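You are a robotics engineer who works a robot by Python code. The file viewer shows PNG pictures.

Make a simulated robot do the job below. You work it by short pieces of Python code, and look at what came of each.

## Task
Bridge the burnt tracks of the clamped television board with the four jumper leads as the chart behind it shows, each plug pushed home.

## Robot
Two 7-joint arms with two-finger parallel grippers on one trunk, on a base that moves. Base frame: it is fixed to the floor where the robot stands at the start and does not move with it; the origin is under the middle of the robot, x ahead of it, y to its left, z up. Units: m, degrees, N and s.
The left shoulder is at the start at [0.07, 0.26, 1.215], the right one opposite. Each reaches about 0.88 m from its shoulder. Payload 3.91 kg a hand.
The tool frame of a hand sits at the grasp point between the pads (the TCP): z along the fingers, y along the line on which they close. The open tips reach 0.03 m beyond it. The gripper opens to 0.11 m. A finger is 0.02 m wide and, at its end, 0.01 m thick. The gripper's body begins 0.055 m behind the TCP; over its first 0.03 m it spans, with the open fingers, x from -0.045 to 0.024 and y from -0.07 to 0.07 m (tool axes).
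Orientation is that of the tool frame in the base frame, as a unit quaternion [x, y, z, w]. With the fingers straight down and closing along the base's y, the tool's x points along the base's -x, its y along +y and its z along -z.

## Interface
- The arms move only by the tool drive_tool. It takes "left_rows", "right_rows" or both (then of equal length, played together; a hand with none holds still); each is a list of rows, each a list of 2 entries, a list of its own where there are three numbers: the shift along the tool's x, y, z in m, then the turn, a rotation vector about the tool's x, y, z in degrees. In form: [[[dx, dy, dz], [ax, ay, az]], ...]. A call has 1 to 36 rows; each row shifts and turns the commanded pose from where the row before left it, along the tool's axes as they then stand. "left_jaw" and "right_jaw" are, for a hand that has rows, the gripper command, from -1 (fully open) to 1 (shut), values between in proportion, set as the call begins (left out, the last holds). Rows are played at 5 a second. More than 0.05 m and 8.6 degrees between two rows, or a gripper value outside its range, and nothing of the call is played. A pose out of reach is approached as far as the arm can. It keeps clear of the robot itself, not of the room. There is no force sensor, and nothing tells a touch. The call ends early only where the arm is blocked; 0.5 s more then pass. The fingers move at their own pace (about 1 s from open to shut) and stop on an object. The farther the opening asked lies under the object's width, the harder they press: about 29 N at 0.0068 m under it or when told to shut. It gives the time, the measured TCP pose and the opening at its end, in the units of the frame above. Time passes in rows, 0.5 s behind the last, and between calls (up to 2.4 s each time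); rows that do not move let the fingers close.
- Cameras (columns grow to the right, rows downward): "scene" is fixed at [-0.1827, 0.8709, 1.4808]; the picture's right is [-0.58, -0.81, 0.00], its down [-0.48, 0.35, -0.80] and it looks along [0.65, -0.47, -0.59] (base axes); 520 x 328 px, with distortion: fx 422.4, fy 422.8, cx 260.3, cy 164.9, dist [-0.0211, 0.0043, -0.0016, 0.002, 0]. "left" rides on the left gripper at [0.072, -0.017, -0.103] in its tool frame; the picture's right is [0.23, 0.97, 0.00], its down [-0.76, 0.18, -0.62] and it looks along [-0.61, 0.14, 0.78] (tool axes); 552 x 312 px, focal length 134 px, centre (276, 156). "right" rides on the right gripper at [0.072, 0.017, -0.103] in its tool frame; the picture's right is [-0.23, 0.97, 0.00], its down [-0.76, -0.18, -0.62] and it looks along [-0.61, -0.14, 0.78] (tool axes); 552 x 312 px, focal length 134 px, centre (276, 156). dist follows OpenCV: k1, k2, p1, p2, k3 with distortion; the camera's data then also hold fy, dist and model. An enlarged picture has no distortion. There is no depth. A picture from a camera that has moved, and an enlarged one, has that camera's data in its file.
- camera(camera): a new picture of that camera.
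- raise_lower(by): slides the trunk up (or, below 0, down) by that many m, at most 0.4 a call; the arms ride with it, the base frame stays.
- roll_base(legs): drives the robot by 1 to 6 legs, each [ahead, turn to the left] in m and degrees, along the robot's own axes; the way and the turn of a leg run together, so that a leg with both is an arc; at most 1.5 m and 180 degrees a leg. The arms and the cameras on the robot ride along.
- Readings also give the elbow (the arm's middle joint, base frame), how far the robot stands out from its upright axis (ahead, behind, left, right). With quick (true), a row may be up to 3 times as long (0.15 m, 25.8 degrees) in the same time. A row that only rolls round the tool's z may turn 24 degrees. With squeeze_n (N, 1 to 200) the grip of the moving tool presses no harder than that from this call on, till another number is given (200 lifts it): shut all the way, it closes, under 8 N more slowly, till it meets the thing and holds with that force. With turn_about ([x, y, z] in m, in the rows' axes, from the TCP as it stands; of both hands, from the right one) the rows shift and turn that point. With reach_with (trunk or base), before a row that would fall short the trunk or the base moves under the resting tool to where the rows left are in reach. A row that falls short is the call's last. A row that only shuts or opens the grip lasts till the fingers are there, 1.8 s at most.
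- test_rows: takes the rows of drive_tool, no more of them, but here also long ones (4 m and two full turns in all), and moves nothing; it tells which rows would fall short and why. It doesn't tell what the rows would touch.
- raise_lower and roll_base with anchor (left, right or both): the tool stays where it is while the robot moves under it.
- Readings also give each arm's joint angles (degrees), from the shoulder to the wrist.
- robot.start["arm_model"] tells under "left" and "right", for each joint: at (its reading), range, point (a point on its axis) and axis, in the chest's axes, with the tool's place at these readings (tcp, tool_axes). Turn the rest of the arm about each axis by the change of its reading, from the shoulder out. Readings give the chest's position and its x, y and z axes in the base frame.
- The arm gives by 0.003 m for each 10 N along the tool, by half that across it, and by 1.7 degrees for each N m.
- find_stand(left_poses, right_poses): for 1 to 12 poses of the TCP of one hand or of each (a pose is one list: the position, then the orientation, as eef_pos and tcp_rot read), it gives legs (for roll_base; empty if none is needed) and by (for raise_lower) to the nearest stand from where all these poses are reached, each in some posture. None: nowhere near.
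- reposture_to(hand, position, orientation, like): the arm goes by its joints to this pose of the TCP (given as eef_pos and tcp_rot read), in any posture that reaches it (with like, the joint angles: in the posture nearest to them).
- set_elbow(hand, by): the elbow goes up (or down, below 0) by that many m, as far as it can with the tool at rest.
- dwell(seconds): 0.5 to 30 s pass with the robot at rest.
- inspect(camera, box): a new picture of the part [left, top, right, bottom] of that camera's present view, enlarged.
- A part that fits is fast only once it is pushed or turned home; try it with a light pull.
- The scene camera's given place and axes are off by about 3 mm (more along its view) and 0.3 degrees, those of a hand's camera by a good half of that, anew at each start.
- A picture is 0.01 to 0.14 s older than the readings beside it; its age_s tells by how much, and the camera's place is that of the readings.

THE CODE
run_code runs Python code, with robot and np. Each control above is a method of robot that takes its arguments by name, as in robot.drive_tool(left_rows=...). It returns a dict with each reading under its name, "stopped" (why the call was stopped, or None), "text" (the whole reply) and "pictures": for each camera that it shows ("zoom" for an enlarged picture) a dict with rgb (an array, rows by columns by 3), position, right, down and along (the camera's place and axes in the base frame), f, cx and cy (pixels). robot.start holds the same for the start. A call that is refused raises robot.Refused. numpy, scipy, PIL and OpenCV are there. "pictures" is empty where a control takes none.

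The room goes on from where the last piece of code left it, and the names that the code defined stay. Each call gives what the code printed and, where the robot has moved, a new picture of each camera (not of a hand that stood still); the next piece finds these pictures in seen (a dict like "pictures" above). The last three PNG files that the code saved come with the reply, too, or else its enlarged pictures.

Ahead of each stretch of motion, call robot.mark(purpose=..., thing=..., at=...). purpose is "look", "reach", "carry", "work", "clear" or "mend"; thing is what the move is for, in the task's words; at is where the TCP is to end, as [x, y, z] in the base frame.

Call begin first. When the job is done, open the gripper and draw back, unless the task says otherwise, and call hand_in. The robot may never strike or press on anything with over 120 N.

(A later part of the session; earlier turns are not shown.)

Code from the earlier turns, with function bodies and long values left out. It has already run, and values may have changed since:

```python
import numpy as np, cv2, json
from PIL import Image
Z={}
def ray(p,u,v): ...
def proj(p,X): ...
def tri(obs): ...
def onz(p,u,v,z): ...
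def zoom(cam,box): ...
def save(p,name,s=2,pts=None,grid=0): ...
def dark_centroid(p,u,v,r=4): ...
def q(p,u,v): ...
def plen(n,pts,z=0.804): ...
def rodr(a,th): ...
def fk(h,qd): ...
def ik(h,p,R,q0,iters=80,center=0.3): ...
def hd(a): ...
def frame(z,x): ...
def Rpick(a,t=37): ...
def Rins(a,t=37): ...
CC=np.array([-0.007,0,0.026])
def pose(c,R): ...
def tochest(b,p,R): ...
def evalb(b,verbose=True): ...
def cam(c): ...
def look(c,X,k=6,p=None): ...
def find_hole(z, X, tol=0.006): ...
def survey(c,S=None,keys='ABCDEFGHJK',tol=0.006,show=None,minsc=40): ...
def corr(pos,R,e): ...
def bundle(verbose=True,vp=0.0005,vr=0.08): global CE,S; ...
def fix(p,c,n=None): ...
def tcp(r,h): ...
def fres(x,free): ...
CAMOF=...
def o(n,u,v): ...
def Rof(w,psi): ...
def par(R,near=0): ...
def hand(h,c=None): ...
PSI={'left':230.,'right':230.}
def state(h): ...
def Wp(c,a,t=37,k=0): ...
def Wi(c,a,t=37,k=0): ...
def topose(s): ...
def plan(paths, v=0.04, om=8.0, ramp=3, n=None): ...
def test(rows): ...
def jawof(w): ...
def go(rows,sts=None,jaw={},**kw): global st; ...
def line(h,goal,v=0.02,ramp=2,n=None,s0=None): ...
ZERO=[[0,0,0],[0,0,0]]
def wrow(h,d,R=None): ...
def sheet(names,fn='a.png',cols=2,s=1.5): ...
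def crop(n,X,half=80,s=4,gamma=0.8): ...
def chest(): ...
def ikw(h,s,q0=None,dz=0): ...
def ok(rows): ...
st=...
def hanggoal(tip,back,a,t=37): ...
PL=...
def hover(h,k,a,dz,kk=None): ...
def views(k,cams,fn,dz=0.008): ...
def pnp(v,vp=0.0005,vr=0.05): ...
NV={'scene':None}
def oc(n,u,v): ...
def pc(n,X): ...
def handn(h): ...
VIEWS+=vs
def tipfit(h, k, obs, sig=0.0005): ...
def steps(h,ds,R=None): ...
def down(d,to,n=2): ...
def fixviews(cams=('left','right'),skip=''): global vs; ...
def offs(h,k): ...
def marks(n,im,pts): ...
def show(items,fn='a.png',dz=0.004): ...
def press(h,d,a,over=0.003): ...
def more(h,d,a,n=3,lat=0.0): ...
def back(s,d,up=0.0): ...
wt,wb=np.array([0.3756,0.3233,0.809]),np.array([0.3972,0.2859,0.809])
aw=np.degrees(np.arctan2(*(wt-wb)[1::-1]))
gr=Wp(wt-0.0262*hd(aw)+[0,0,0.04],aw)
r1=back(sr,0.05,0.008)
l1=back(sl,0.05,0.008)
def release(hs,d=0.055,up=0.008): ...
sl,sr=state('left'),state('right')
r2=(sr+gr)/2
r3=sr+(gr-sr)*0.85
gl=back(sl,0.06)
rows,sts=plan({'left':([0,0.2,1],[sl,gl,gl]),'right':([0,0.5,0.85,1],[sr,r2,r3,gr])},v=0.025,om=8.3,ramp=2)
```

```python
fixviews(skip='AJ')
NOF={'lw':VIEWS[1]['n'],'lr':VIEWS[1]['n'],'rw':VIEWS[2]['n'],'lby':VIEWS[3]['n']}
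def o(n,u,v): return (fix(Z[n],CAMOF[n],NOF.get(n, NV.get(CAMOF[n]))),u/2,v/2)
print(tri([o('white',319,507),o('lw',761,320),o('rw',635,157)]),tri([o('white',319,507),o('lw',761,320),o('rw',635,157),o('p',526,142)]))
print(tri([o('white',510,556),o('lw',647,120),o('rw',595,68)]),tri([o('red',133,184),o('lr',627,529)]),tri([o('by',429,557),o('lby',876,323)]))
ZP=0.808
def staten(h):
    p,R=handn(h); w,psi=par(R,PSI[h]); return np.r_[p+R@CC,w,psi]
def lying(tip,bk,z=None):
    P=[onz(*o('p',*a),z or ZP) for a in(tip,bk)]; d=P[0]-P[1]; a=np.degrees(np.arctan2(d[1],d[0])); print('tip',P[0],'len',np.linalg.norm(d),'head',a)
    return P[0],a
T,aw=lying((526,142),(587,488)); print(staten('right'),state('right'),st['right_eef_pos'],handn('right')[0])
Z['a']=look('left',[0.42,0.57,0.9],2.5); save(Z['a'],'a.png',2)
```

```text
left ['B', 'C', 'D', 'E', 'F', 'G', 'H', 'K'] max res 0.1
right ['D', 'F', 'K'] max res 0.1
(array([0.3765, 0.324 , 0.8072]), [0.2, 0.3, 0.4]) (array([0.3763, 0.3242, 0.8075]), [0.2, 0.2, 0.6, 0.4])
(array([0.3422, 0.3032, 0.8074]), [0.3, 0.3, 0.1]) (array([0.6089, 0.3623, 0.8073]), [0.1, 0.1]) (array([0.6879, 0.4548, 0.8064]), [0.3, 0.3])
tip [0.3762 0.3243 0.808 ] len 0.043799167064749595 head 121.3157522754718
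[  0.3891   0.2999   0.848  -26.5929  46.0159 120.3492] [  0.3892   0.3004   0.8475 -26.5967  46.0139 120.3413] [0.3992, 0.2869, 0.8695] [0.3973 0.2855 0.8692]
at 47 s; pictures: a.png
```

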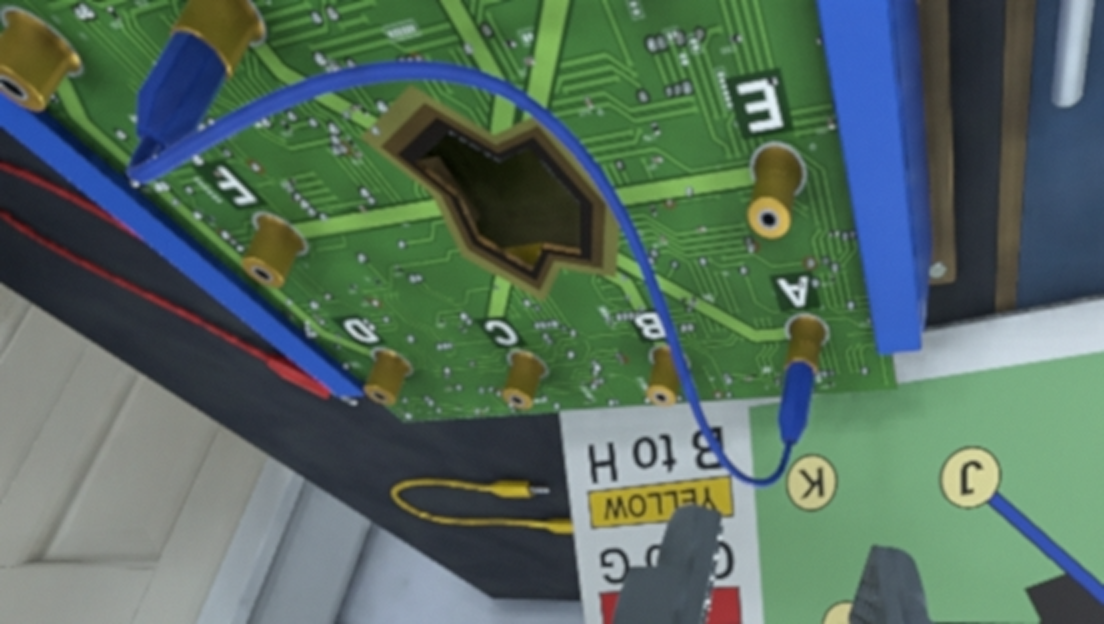

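```python
def pick(T,a,thing,z=0.8081,s0=None):
    g=Wp(np.r_[(T-0.0265*hd(a))[:2],z],a); s0=staten('right') if s0 is None else s0
    g[5]+=360*np.round((s0[5]-g[5])/360)
    rows,sts=line('right',g,v=0.014,s0=s0)
    if not ok(rows): return
    robot.mark(purpose='reach',thing=thing,at=topose(g)[0].tolist())
    go(rows,sts)
    Z['a']=look('right',g[:3],6)
    go({'right':[ZERO]},jaw={'right':1.0})
    Z['b']=look('right',g[:3],6); sheet('ab',s=1.4)
pick(T,aw,'white jumper lead')
fixviews(('right',),skip='AJ'); print(staten('right'))
```

```text
5 rows: every row is in reach
t 48.1 stopped None
right [0.3893 0.3016 0.807 ] [-27.5  45.4 121.3] err [-0.6 -0.  -1.1  0.1  0.1 -0. ] w 0.0318 q [58.5, 45.2, -106.0, 124.1, -7.2, -24.7, -122.2]
t 48.9 stopped None
right [0.3895 0.3018 0.807 ] [-27.5  45.4 121.3] err  w 0.0091 q [58.5, 45.2, -105.9, 124.1, -7.3, -24.7, -122.1]
right [] max res None
[  0.3895   0.3018   0.807  -27.4727  45.3949 121.2733]
at 49 s; pictures: scene, right, a.png
```

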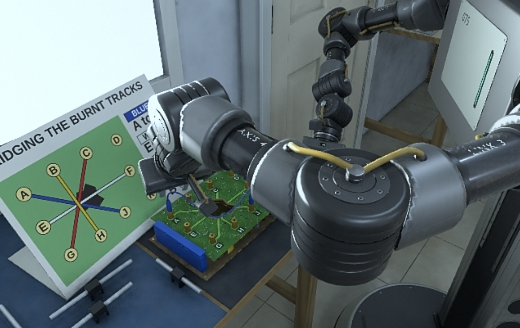

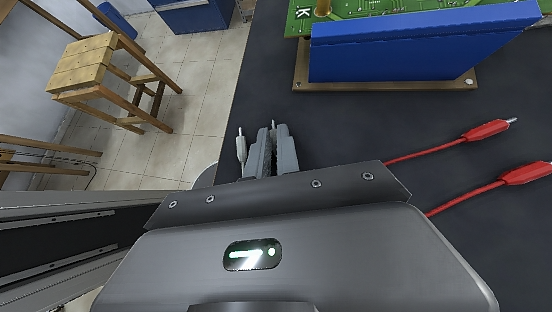

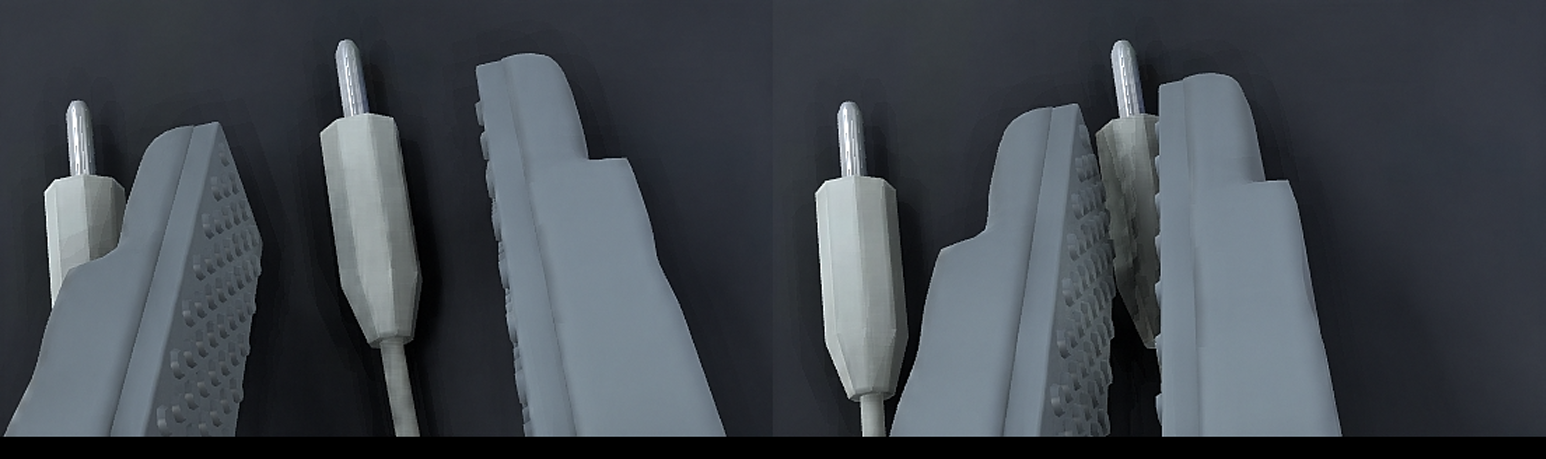

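```python
def mix(s0,g,f,c):
    m=s0+(g-s0)*f; m[:3]=c; return m
sl,sr=state('left'),state('right')
g=Wi([0.45,0.49,1.16],90,k=-1); gl=Wi([0.39,0.532,0.972],-15)
W=[sr,mix(sr,g,0.06,[0.40,0.297,0.855]),mix(sr,g,0.5,[0.45,0.305,1.0]),mix(sr,g,0.8,[0.465,0.37,1.115]),g]
rows,sts=plan({'left':([0,0.5,0.9,1],[sl,sl,gl,gl]),'right':([0,0.08,0.5,0.8,1],W)},v=0.022,om=8.3,ramp=3)
if ok(rows):
    robot.mark(purpose='carry',thing='white jumper lead',at=topose(g)[0].tolist())
    go(rows,sts)
```

```text
30 rows: every row is in reach
t 55.4 stopped None
left [0.3912 0.5337 0.9724] [ 36.1  -9.7 165.1] err [ 1.2  1.7  0.4  0.3 -0.1  0.1] w 0.0316 q [84.5, 37.0, -83.8, 107.6, -56.8, -6.0, 92.6]
right [0.4521 0.4927 1.1598] [ -0.2  36.8 -90. ] err [ 2.1  2.7 -0.2 -0.2 -0.2 -0. ] w 0.0092 q [123.1, 15.4, -101.3, 105.6, -56.1, 0.3, 146.1]
at 57 s; pictures: scene, right, left
```

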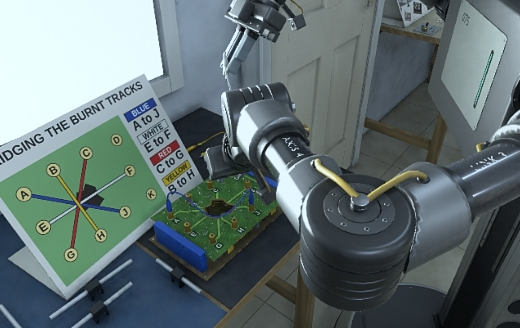

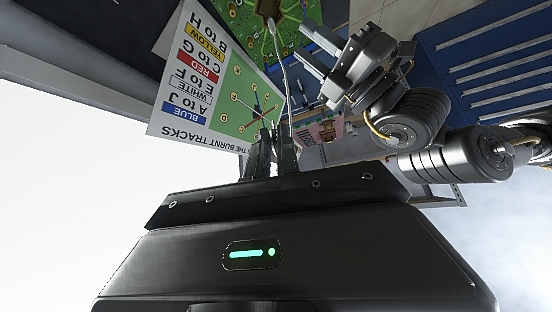

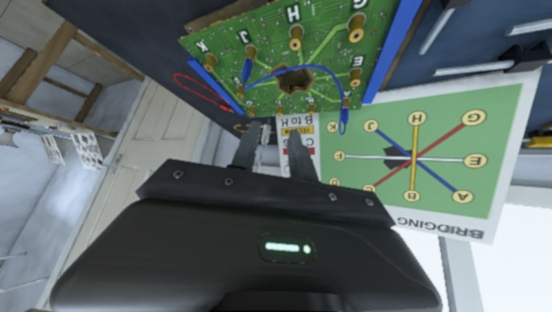

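```python
print(robot.camera(camera='left')['text'])
fixviews(skip='AJ')
def heldviews():
    s=staten('right'); Z['a']=look('right',s[:3],6); Z['b']=look('scene',s[:3],6); CAMOF.update(a='right',b='scene')
    Image.fromarray(np.hstack([crop('a',s[:3]-[0,0,0.003],128,2.5,0.6),crop('b',s[:3],80,4)])).save('a.png')
def hangviews(X,fn='b.png'):
    Z['c']=look('right',X,6); Z['e']=look('left',X,6); CAMOF.update(c='right',e='left')
    Image.fromarray(np.hstack([crop('c',X,128,2.5),crop('e',X,128,2.5)])).save(fn)
heldviews(); hangviews([0.437,0.505,0.97])
```

```text
taken
left ['B', 'C', 'D', 'E', 'F', 'G', 'H', 'K'] max res 0.1
right ['B', 'C', 'E'] max res 0.2
at 57 s; pictures: a.png, b.png
```

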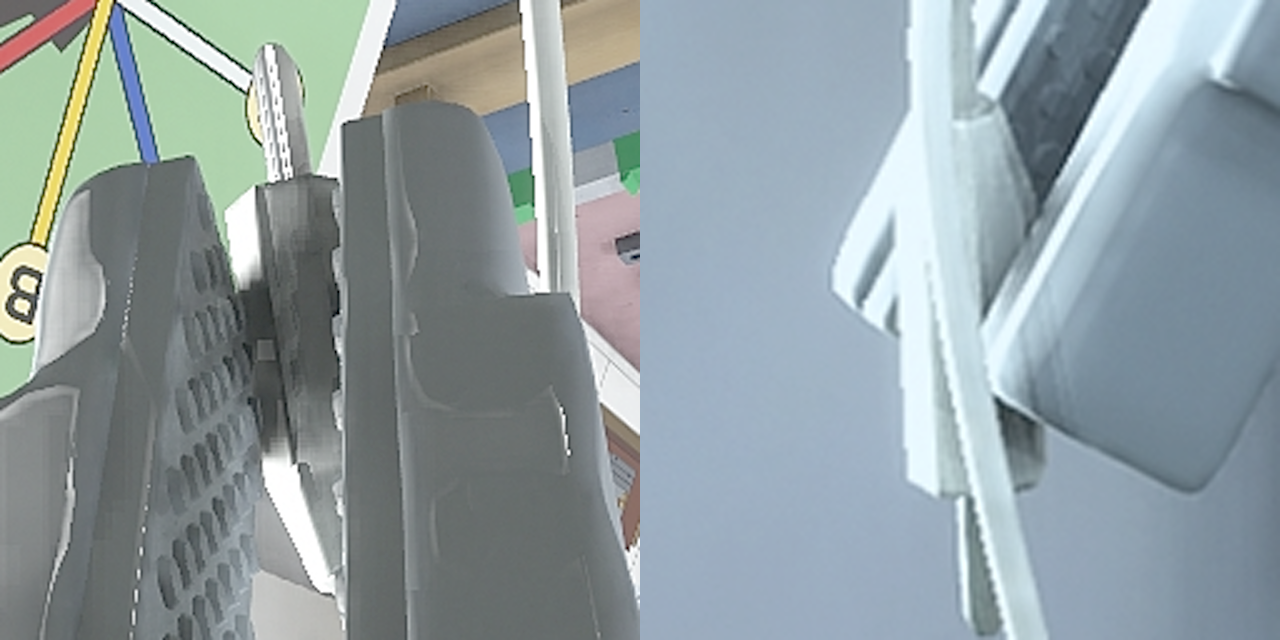

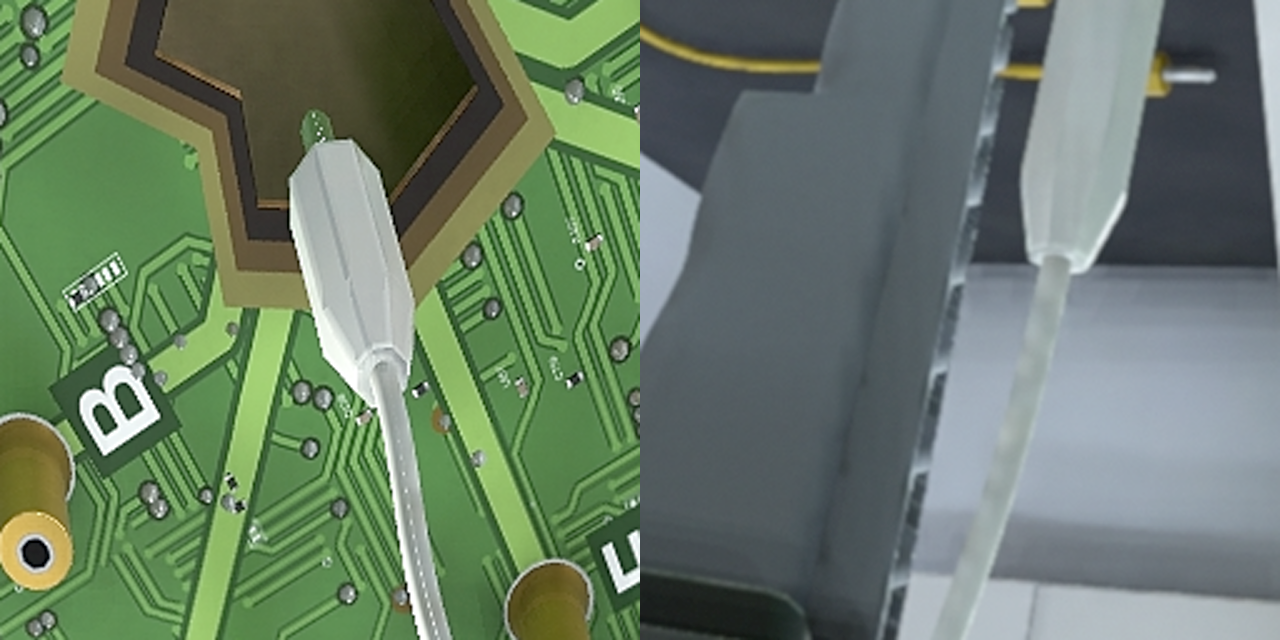

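```python
def held(tipa,tipb,bka=None,bkb=None,h='right',na='a',nb='b'):
    p,R=handn(h); tip,e=tri([oc(na,*tipa),oc(nb,*tipb)]); print('tip tool',R.T@(tip-p),e)
    if bka:
        bk,e=tri([oc(na,*bka),oc(nb,*bkb)]); d=R.T@(tip-bk); print('back tool',R.T@(bk-p),e,'len',np.linalg.norm(d),'angle',np.degrees(np.arctan2(d[0],d[2])))
    return R.T@(tip-p)
tp=held((268,42),(343,636),(350,592),(320,108))
hb,e=tri([oc('c',382,372),oc('e',1057-640,258)]); print(hb,e)
hangviews(hb-[0,0,0.02])
```

```text
tip tool [ 0.0095 -0.0004  0.0469] [0.1, 0.1]
back tool [-0.0171  0.0001  0.0114] [0.6, 0.6] len 0.04439914398955794 angle 36.82640019642486
[0.4311 0.5141 0.9645] [0.0, 0.0]
at 57 s; pictures: b.png
```

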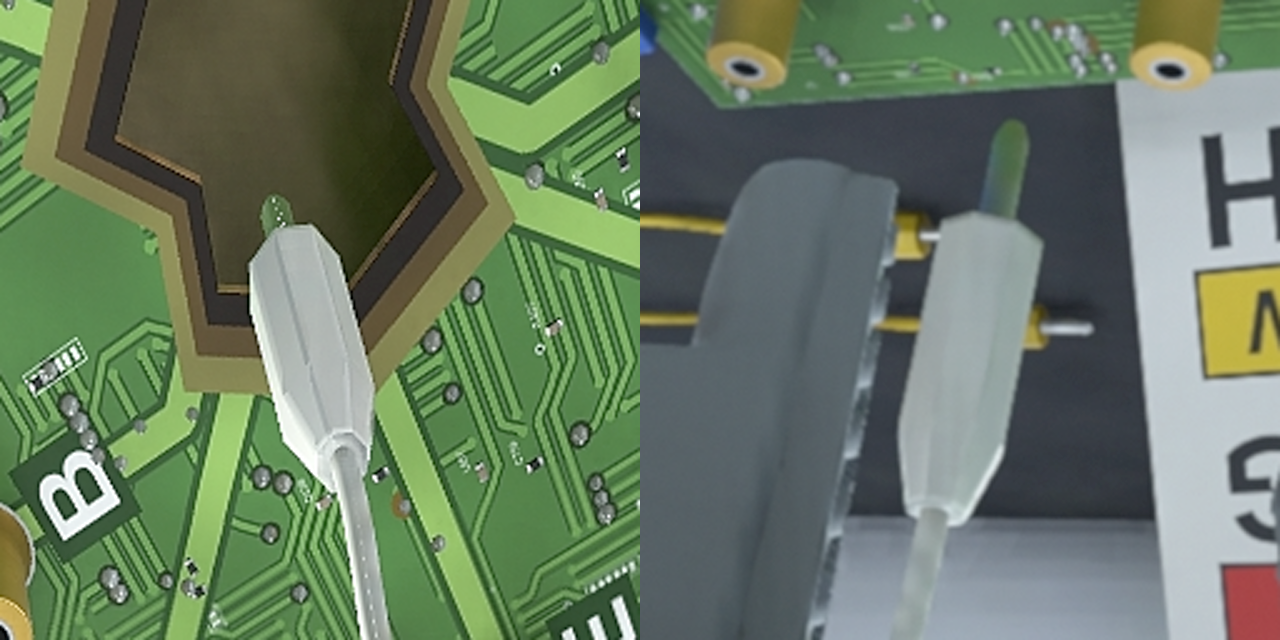

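```python
PL['right']=(tp*[1,0,1]+[0,-0.0002,0],np.array([np.sin(np.radians(37)),0,np.cos(np.radians(37))]))
hb,e=tri([oc('c',342,456),oc('e',935-640,512)]); ht,e2=tri([oc('c',275,195),oc('e',1015-640,120)]); print(hb,e,ht,e2,ht-hb,np.linalg.norm(ht-hb))
def reachhang(ht,hb,a,thing,t=37):
    g=hanggoal(ht,hb,a,t); s0=staten('left')
    m=mix(s0,g,0.6,g[:3]-0.02*hd(a)+[0,0,0.006])
    rows,sts=plan({'left':([0,0.6,1],[s0,m,g])},v=0.014,ramp=2)
    if ok(rows):
        robot.mark(purpose='reach',thing=thing,at=topose(g)[0].tolist())
        go(rows,sts,jaw={'left':jawof(0.032)})
        fixviews(skip=FULL); hangviews((ht+hb)/2)
FULL='AJ'
reachhang(ht,hb,-15,'white jumper lead, second plug')
```

```text
[0.4311 0.5141 0.9645] [0.1, 0.1] [0.4331 0.5147 0.9204] [0.2, 0.2] [ 0.002   0.0007 -0.0441] 0.04414213311534519
7 rows: every row is in reach
t 58.8 stopped None
left [0.4345 0.5121 0.9466] [ 35.6  -9.4 165.1] err [-2.  -1.  -0.6 -0.2  0.1  0.1] w 0.0316 q [82.3, 29.3, -84.9, 101.4, -55.7, -9.3, 91.9]
left ['B', 'C', 'D', 'E', 'F', 'H', 'K'] max res 0.1
right ['B', 'C'] max res 0.1
at 59 s; pictures: scene, left, b.png
```

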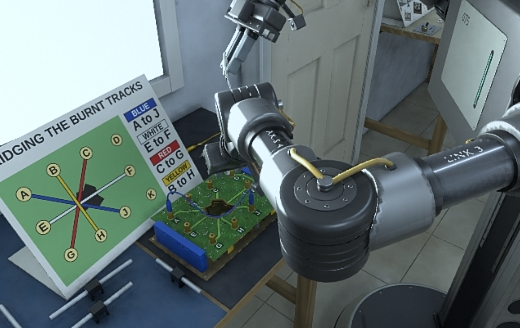

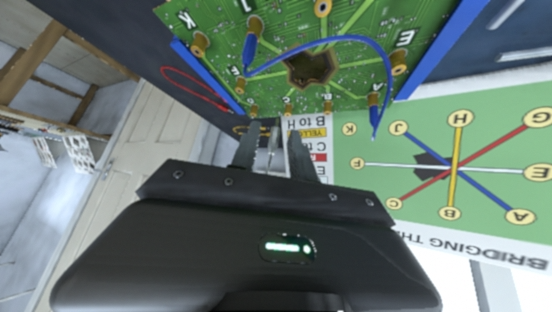

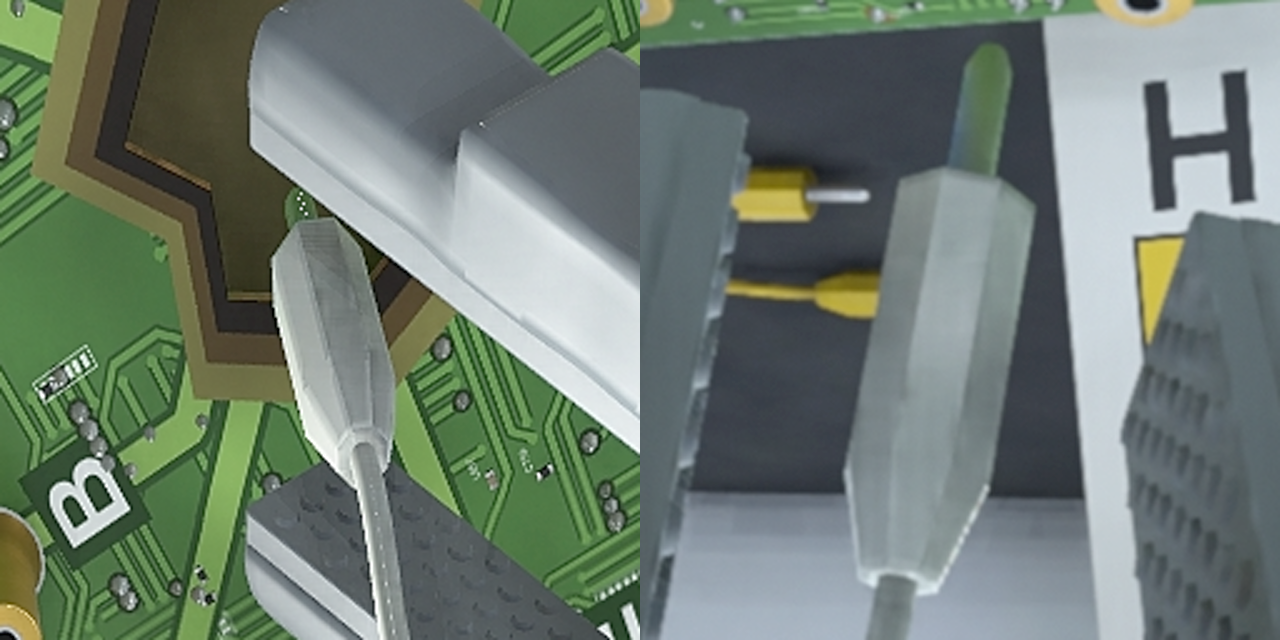

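```python
tp=held((993-640,42),(299,186),(897-640,583),(366,452),h='left',na='e',nb='c')
go({'left':[ZERO]},jaw={'left':1.0})
fixviews(skip=FULL); hangviews((ht+hb)/2)
```

```text
tip tool [0.0128 0.0004 0.0448] [0.2, 0.2]
back tool [-0.0126 -0.0007  0.0081] [0.1, 0.1] len 0.04457327222962174 angle 34.69987082157853
t 59.6 stopped None
left [0.4347 0.5122 0.9465] [ 35.6  -9.4 165.1] err  w 0.0092 q [82.2, 29.3, -84.9, 101.3, -55.7, -9.3, 91.8]
left ['B', 'C', 'D', 'E', 'F', 'H', 'K'] max res 0.1
right ['B', 'C', 'E'] max res 0.6
at 60 s; pictures: scene, left, b.png
```

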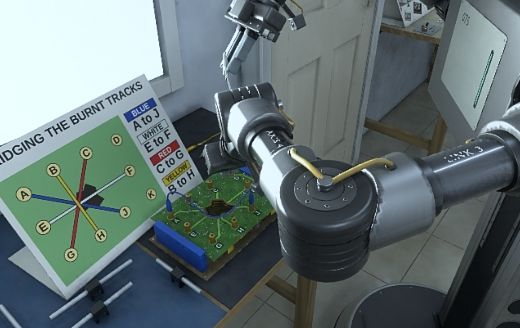

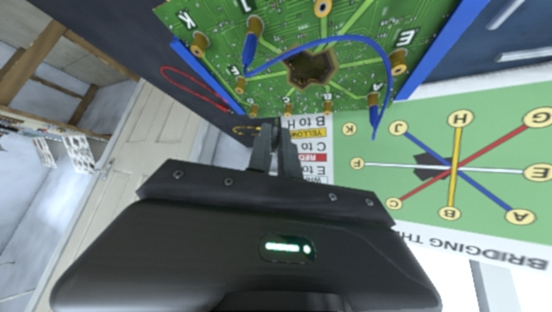

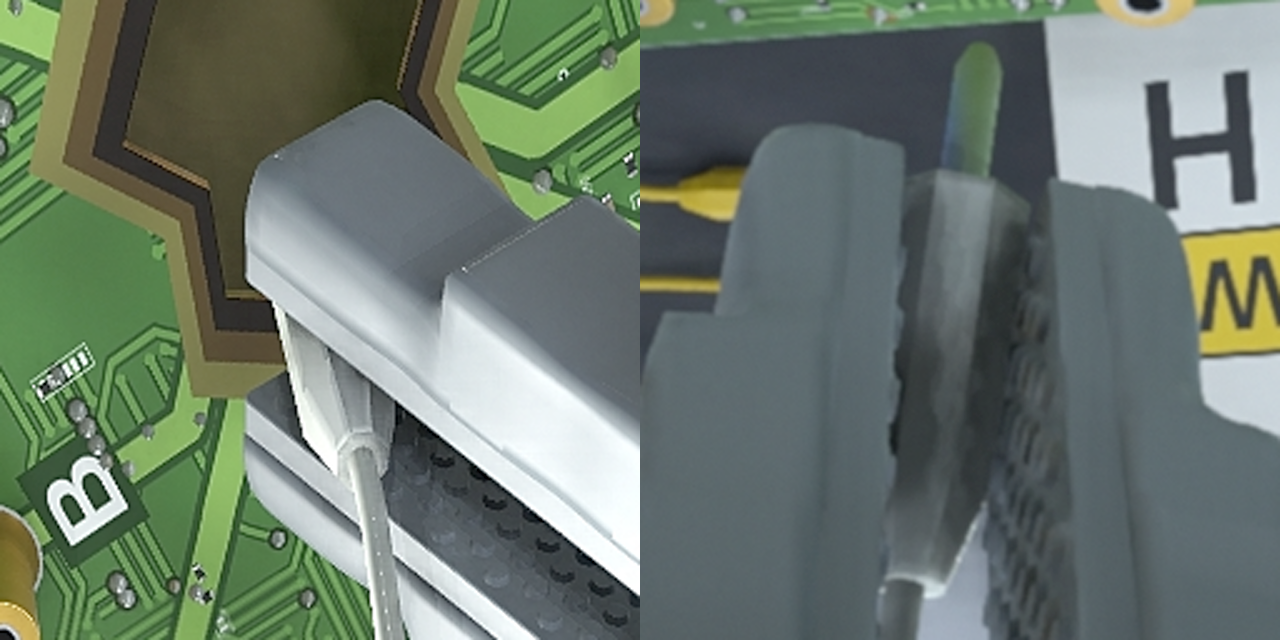

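```python
def retip(h,n,uv,tp):
    p,R=handn(h); o_,d=ray(*oc(n,*uv)); T=p+R@tp; return R.T@(o_+d*((T-o_)@d)-p)
tp2=retip('left','e',(981-640,41),tp); print(tp2)
PL['left']=(tp2,np.array([np.sin(np.radians(34.7)),0,np.cos(np.radians(34.7))]))
gl=hover('left','E',-20,0.005); gr=hover('right','F',95,0.005)
sl,sr=staten('left'),staten('right')
l1=mix(sl,gl,0.5,[0.422,0.575,0.955]); l2=mix(sl,gl,0.95,gl[:3]+[0.001,-0.003,0.035])
r1=mix(sr,gr,0.3,[0.452,0.48,1.11]); r2=mix(sr,gr,0.6,[0.452,0.465,1.02])
rows,sts=plan({'left':([0,0.3,0.6,1],[sl,l1,l2,gl]),'right':([0,0.3,0.6,1],[sr,r1,r2,gr])},v=0.024)
print(np.round(np.linalg.norm(sts['left'][:,:3]-sts['right'][:,:3],axis=1),3))
if ok(rows):
    robot.mark(purpose='carry',thing='white jumper lead, to sockets E and F',at=topose(gr)[0].tolist())
    go(rows,sts)
    fixviews(skip=FULL); dL=offs('left','E'); dR=offs('right','F')
    show([('left','E','left',64),('left','E','scene',40),('right','F','right',64),('right','F','left',64)])
```

```text
[ 0.0125 -0.0005  0.0447]
[0.215 0.212 0.206 0.196 0.187 0.182 0.183 0.185 0.186 0.183 0.18  0.18  0.18  0.181 0.182 0.182]
15 rows: every row is in reach
t 63.1 stopped None
left [0.4134 0.6285 0.9017] [ 32.6 -12.  159.6] err [-0.3 -0.4 -0.2  0.  -0.2 -0.4] w 0.0091 q [81.3, 31.3, -89.1, 76.9, -53.3, 8.5, 65.6]
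right [0.4511 0.4518 0.9029] [ -3.1  36.5 -84.9] err [ 0.6  1.2  0.8  0.1 -0.4  0.1] w 0.0092 q [94.4, 19.1, -114.7, 112.7, -38.5, -30.2, 127.8]
left ['E', 'G', 'H'] max res 0.1
right ['C', 'D', 'F', 'K'] max res 0.2
left E tip - socket mm [ 0.64 -0.5   5.29] axis [ 0.001 -0.    -1.   ]
right F tip - socket mm [ 0.43 -0.28  4.8 ] axis [ 0.001 -0.007 -1.   ]
at 63 s; pictures: scene, right, left, a.png
```

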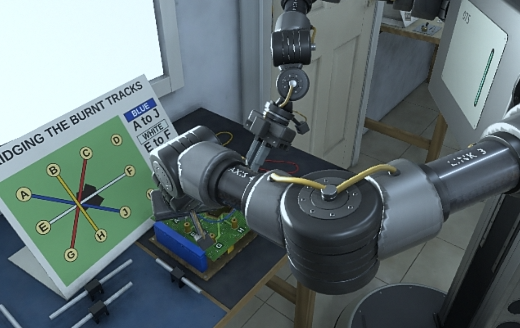

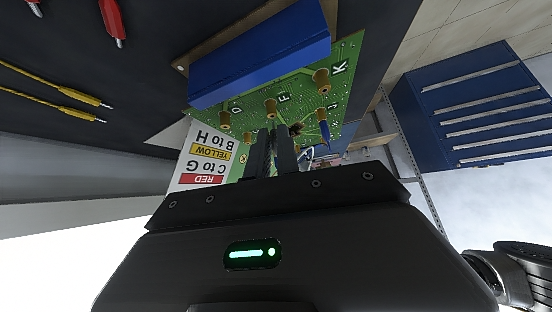

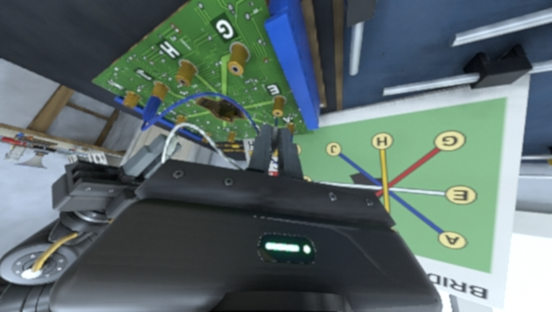

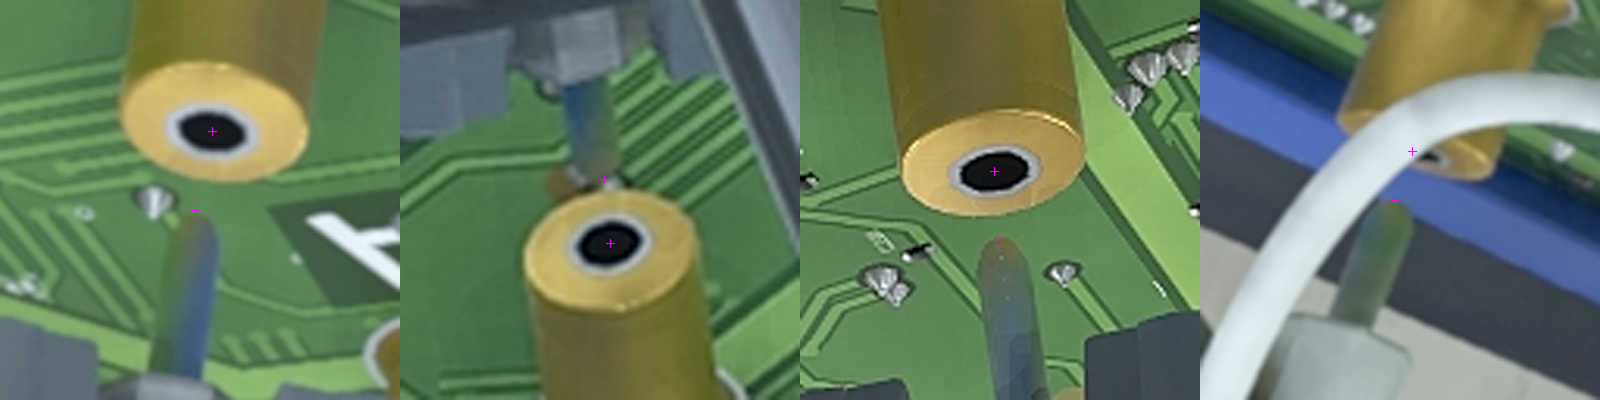

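```python
def enter(h,d,to=-0.003):
    return steps(h,[[-d[0],-d[1],(0.002-d[2])*0.6],[0,0,(0.002-d[2])*0.4],[0,0,(to-0.002)/2],[0,0,(to-0.002)/2]])
robot.mark(purpose='work',thing='white plugs, pressed home in E and F',at=(handn('right')[0]-dR-[0,0,0.0142]).tolist())
go({'left':enter('left',dL),'right':enter('right',dR)})
FULL='AJEF'
fixviews(skip=FULL); dL=offs('left','E'); dR=offs('right','F')
show([('left','E','left',64),('left','E','scene',40),('right','F','right',64),('right','F','left',64)])
```

```text
t 64.4 stopped None
left [0.4131 0.6296 0.8933] [ 32.5 -12.  159.7] err  w 0.0091 q [80.4, 31.2, -89.3, 76.3, -52.7, 8.4, 64.9]
right [0.4496 0.4523 0.8932] [ -3.1  36.4 -85.1] err  w 0.0092 q [93.3, 19.0, -114.9, 112.1, -37.9, -30.8, 126.9]
left ['G', 'H'] max res 0.0
right ['C', 'D', 'K'] max res 0.1
left E tip - socket mm [-0.35  0.08 -2.68] axis [-0.  0. -1.]
right F tip - socket mm [ 0.04 -0.31 -3.09] axis [ 0.001 -0.007 -1.   ]
at 64 s; pictures: scene, right, left, a.png
```

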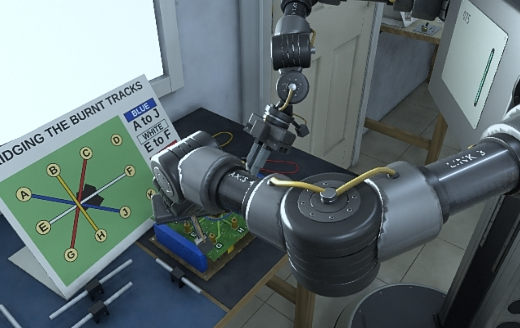

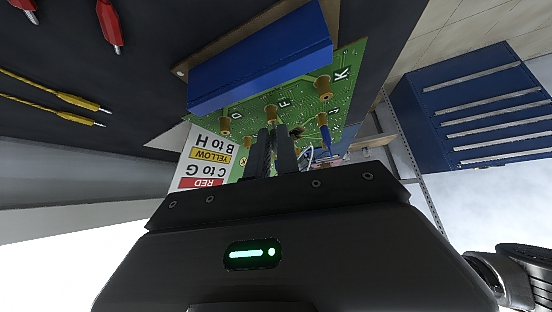

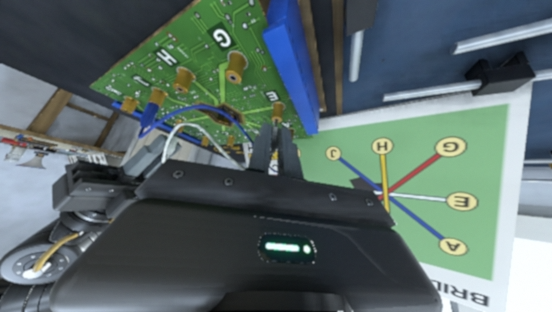

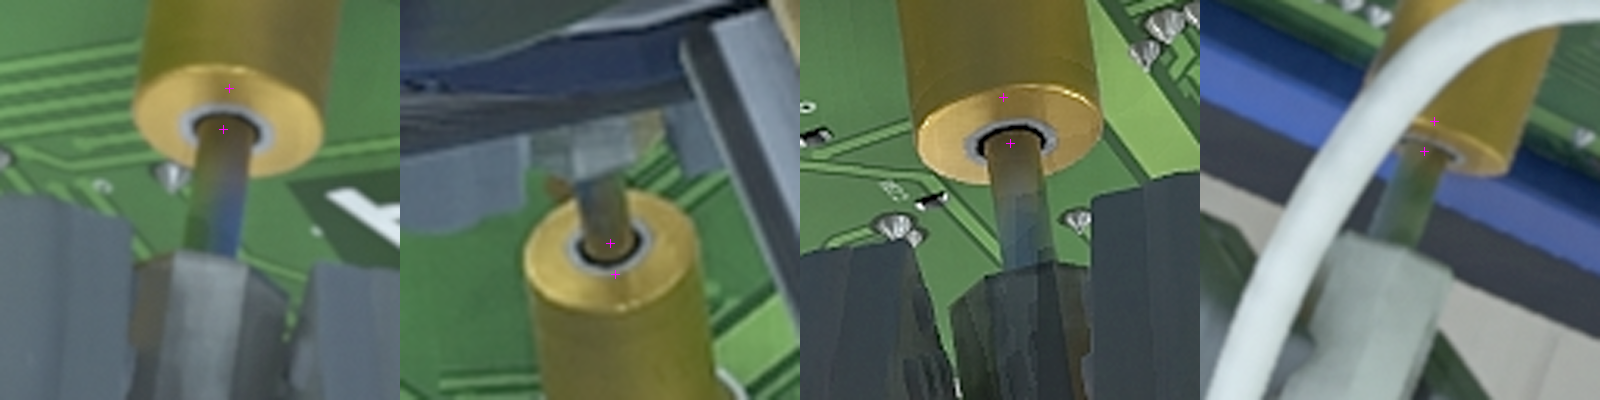

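```python
OVER={'left':0.0065,'right':0.0058}; LAT=0.0012
def home(h,a): return more(h,0.0113+OVER[h],a,n=6,lat=LAT)
go({'left':home('left',-20),'right':home('right',95)})
fixviews(skip=FULL); dL=offs('left','E'); dR=offs('right','F')
show([('left','E','left',64),('left','E','scene',40),('right','F','right',64),('right','F','left',64)])
```

```text
t 65.9 stopped None
left [0.4127 0.6289 0.8823] [ 32.7 -12.  159.6] err  w 0.0091 q [79.7, 30.7, -90.8, 75.1, -50.8, 8.8, 64.1]
right [0.45   0.4508 0.8836] [ -2.8  37.  -85.3] err  w 0.0092 q [92.1, 18.8, -116.4, 111.0, -35.4, -31.8, 125.0]
left ['G', 'H'] max res 0.0
right ['D', 'K'] max res 0.1
left E tip - socket mm [ -0.19   0.   -14.56] axis [ 0.003  0.002 -1.   ]
right F tip - socket mm [  0.05  -0.12 -14.43] axis [ 0.005  0.002 -1.   ]
at 66 s; pictures: scene, right, left, a.png
```

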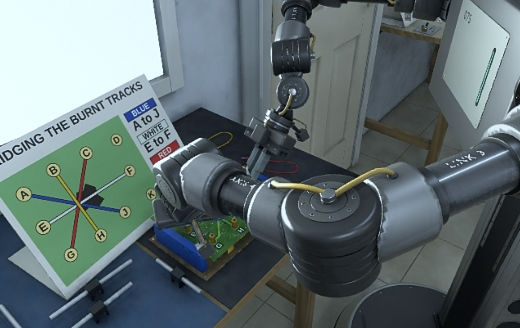

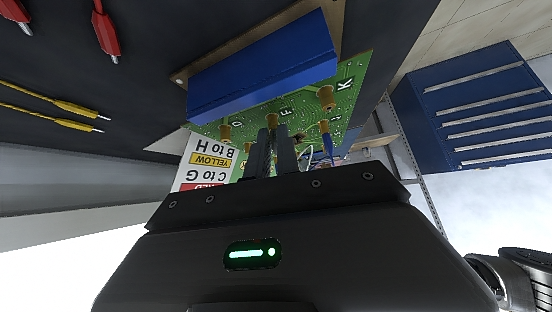

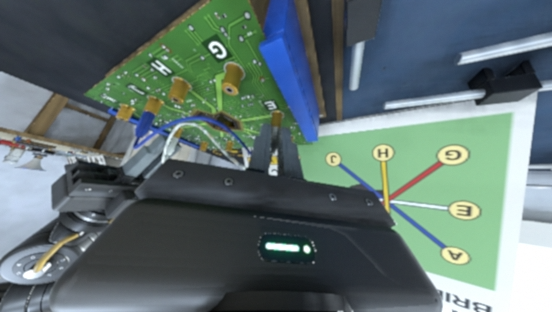

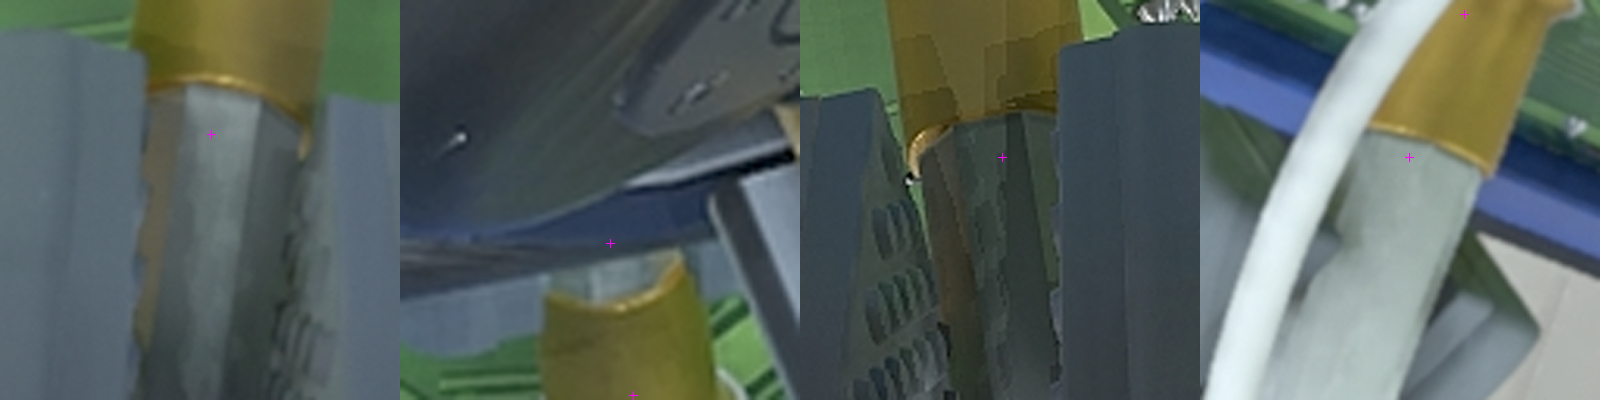

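```python
def tug(h,a,d): return more(h,-(0.003+0.0113+OVER[h]+d[2]+0.001),a,lat=-LAT)
robot.mark(purpose='work',thing='white plugs, light pull',at=(handn('right')[0]+[0,0,0.001]).tolist())
go({'left':tug('left',-20,dL),'right':tug('right',95,dR)})
fixviews(skip=FULL); dL=offs('left','E'); dR=offs('right','F')
show([('left','E','left',64),('left','E','scene',40),('right','F','right',64),('right','F','left',64)])
Z['a']=look('left',[0.43,0.55,0.9],2.5); Z['b']=look('right',[0.43,0.52,0.9],3); sheet('ab','b.png',s=1.4)
```

```text
t 66.7 stopped None
left [0.4137 0.6284 0.8811] [ 32.5 -12.1 159.5] err  w 0.0091 q [79.9, 30.9, -90.6, 75.7, -51.1, 8.5, 64.5]
right [0.4501 0.4509 0.8822] [ -3.   36.5 -85.1] err  w 0.0092 q [92.4, 18.7, -116.2, 111.3, -36.2, -31.5, 125.7]
left ['G', 'H'] max res 0.1
right ['D', 'K'] max res 0.1
left E tip - socket mm [  0.07  -0.33 -14.81] axis [-0.    -0.001 -1.   ]
right F tip - socket mm [  0.08  -0.27 -14.38] axis [ 0.002 -0.007 -1.   ]
at 67 s; pictures: scene, a.png, b.png
```

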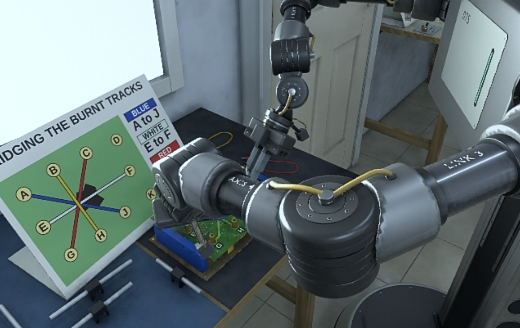

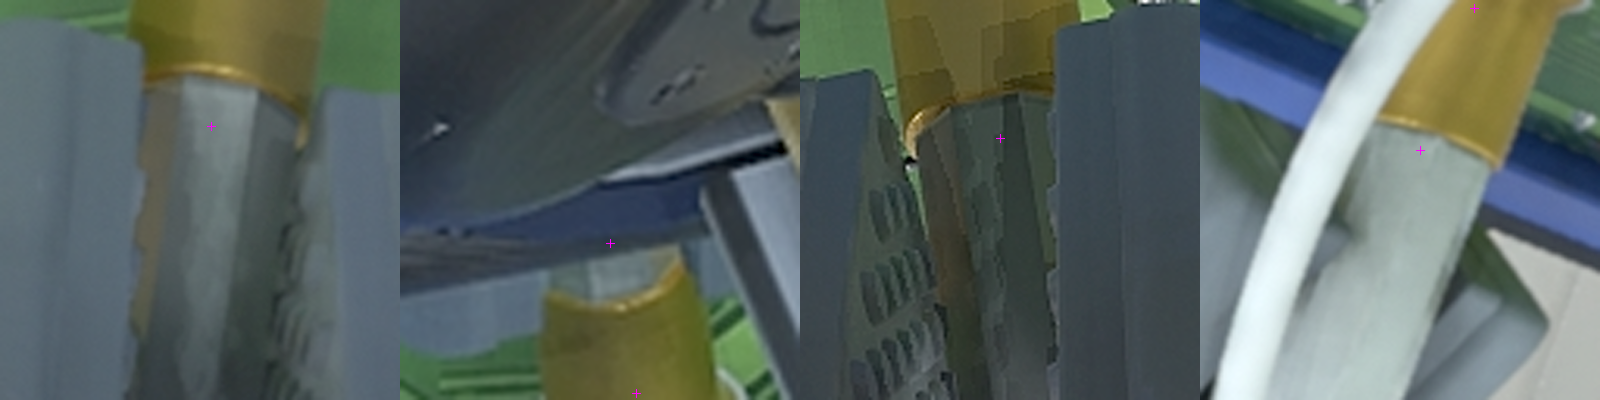

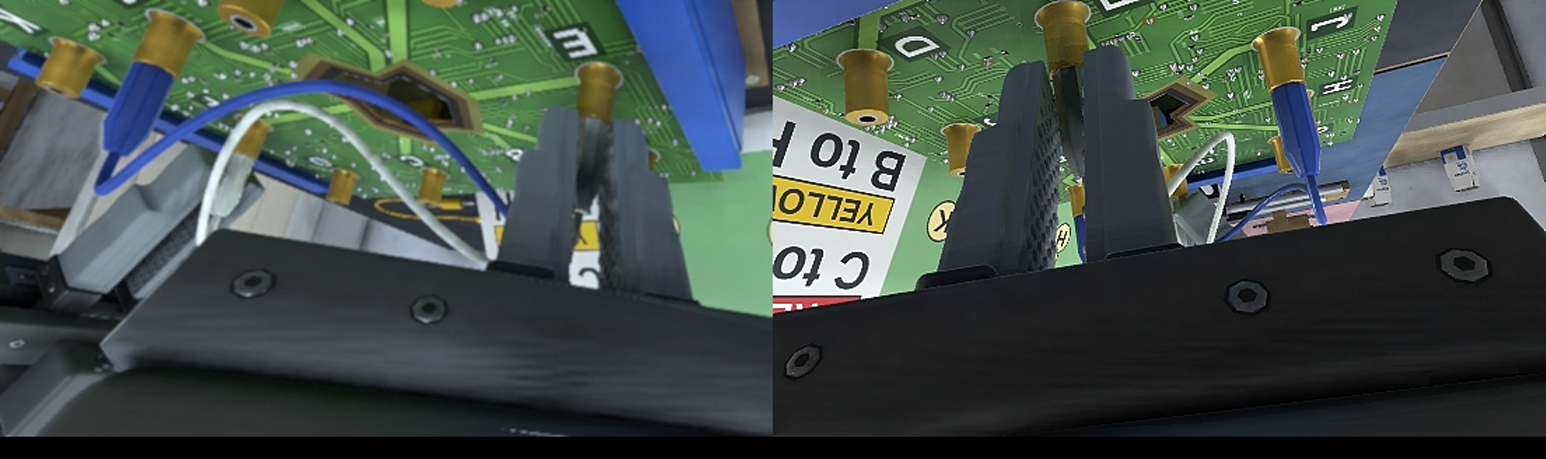

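```python
def release(hs,d=0.07,up=0.0):
    paths={}
    for h in hs: s=state(h); paths[h]=([0,1],[s,back(s,d[h] if isinstance(d,dict) else d,up)])
    rows,sts=plan(paths,v=0.026,ramp=2)
    return {h:[ZERO]+r for h,r in rows.items()},sts
rows,sts=release(('left','right'),{'left':0.11,'right':0.075})
if ok(rows):
    robot.mark(purpose='clear',thing='white plugs',at=topose(sts['right'][-1])[0].tolist())
    go(rows,sts,jaw={'left':jawof(0.03),'right':jawof(0.03)})
    fixviews(skip=FULL)
    Z['a']=look('left',[0.43,0.55,0.9],2.5); Z['b']=look('right',[0.43,0.52,0.9],3); Z['c']=look('right',[0.59,0.36,0.808],3); Z['d']=look('scene',[0.65,0.38,0.808],3.5); sheet('abcd','b.png',s=1.4)
```

```text
8 rows: every row is in reach
t 69.2 stopped None
left [0.3544 0.6507 0.9729] [ 32.4 -12.1 159.8] err [-0.6  0.4  1.4 -0.   0.1  0.2] w 0.0301 q [89.2, 40.8, -88.3, 86.1, -59.1, 13.3, 68.8]
right [0.4537 0.4078 0.9435] [ -3.1  36.9 -85.1] err [-0.1  1.4  1.1 -0.   0.4  0. ] w 0.03 q [101.4, 23.8, -114.7, 124.4, -42.5, -30.9, 135.4]
left ['C', 'G', 'H'] max res 0.1
right ['B', 'D', 'K'] max res 0.1
at 69 s; pictures: scene, right, left, b.png
```

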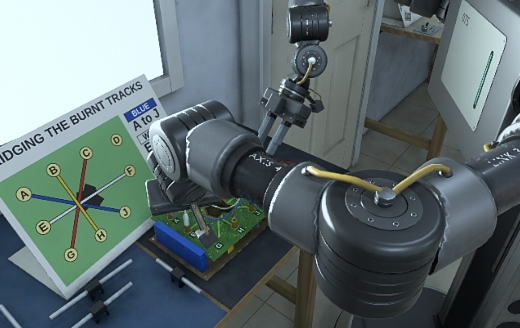

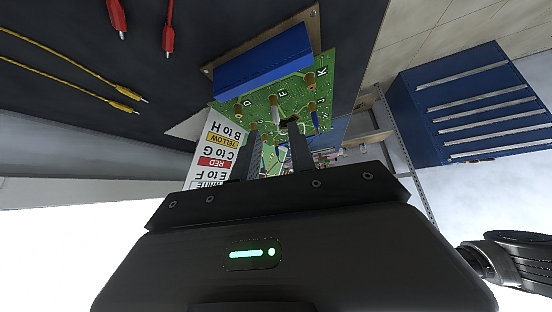

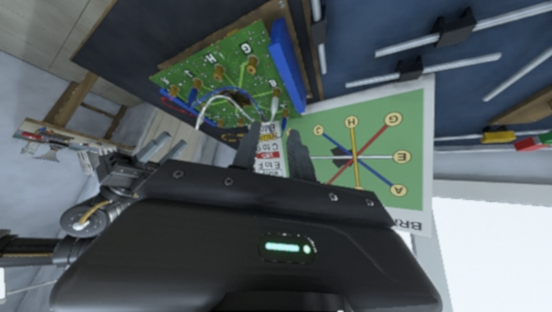

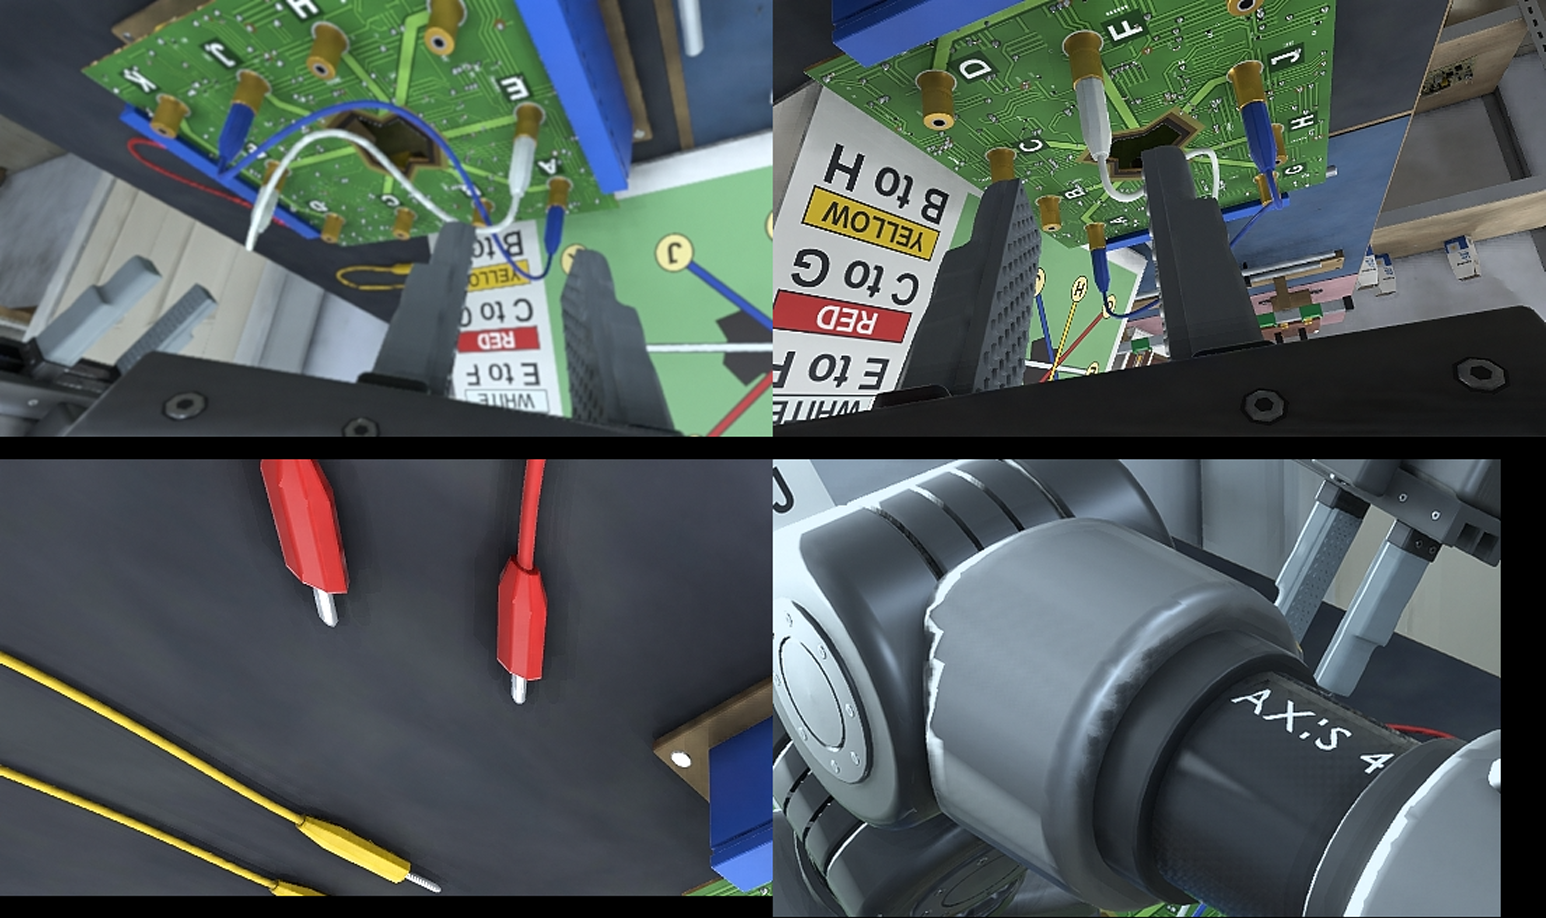

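```python
rt=np.array([0.6089,0.3623,0.808]); ar=46.7
sr=staten('right'); gr=Wp(rt-0.0265*hd(ar)+[0,0,0.04],ar)
rows,sts=plan({'right':([0,0.45,0.82,1],[sr,mix(sr,gr,0.45,[0.515,0.355,0.945]),mix(sr,gr,0.85,[0.575,0.338,0.885]),gr])},v=0.025,om=8.3,ramp=2)
if ok(rows):
    robot.mark(purpose='reach',thing='red jumper lead',at=topose(gr)[0].tolist())
    go(rows,sts)
    fixviews(('right',),skip=FULL)
    Z['p']=look('right',rt-0.022*hd(ar),6); save(Z['p'],'a.png',2)
```

```text
20 rows: every row is in reach
t 73.7 stopped None
right [0.5897 0.3452 0.8481] [36.3 38.8 47.1] err [-1.   2.2  0.1 -0.   0.2  0.4] w 0.03 q [94.3, 6.1, -140.2, 119.0, -75.5, -66.1, 40.4]
right ['B', 'C', 'D'] max res 0.2
at 74 s; pictures: scene, right, a.png
```

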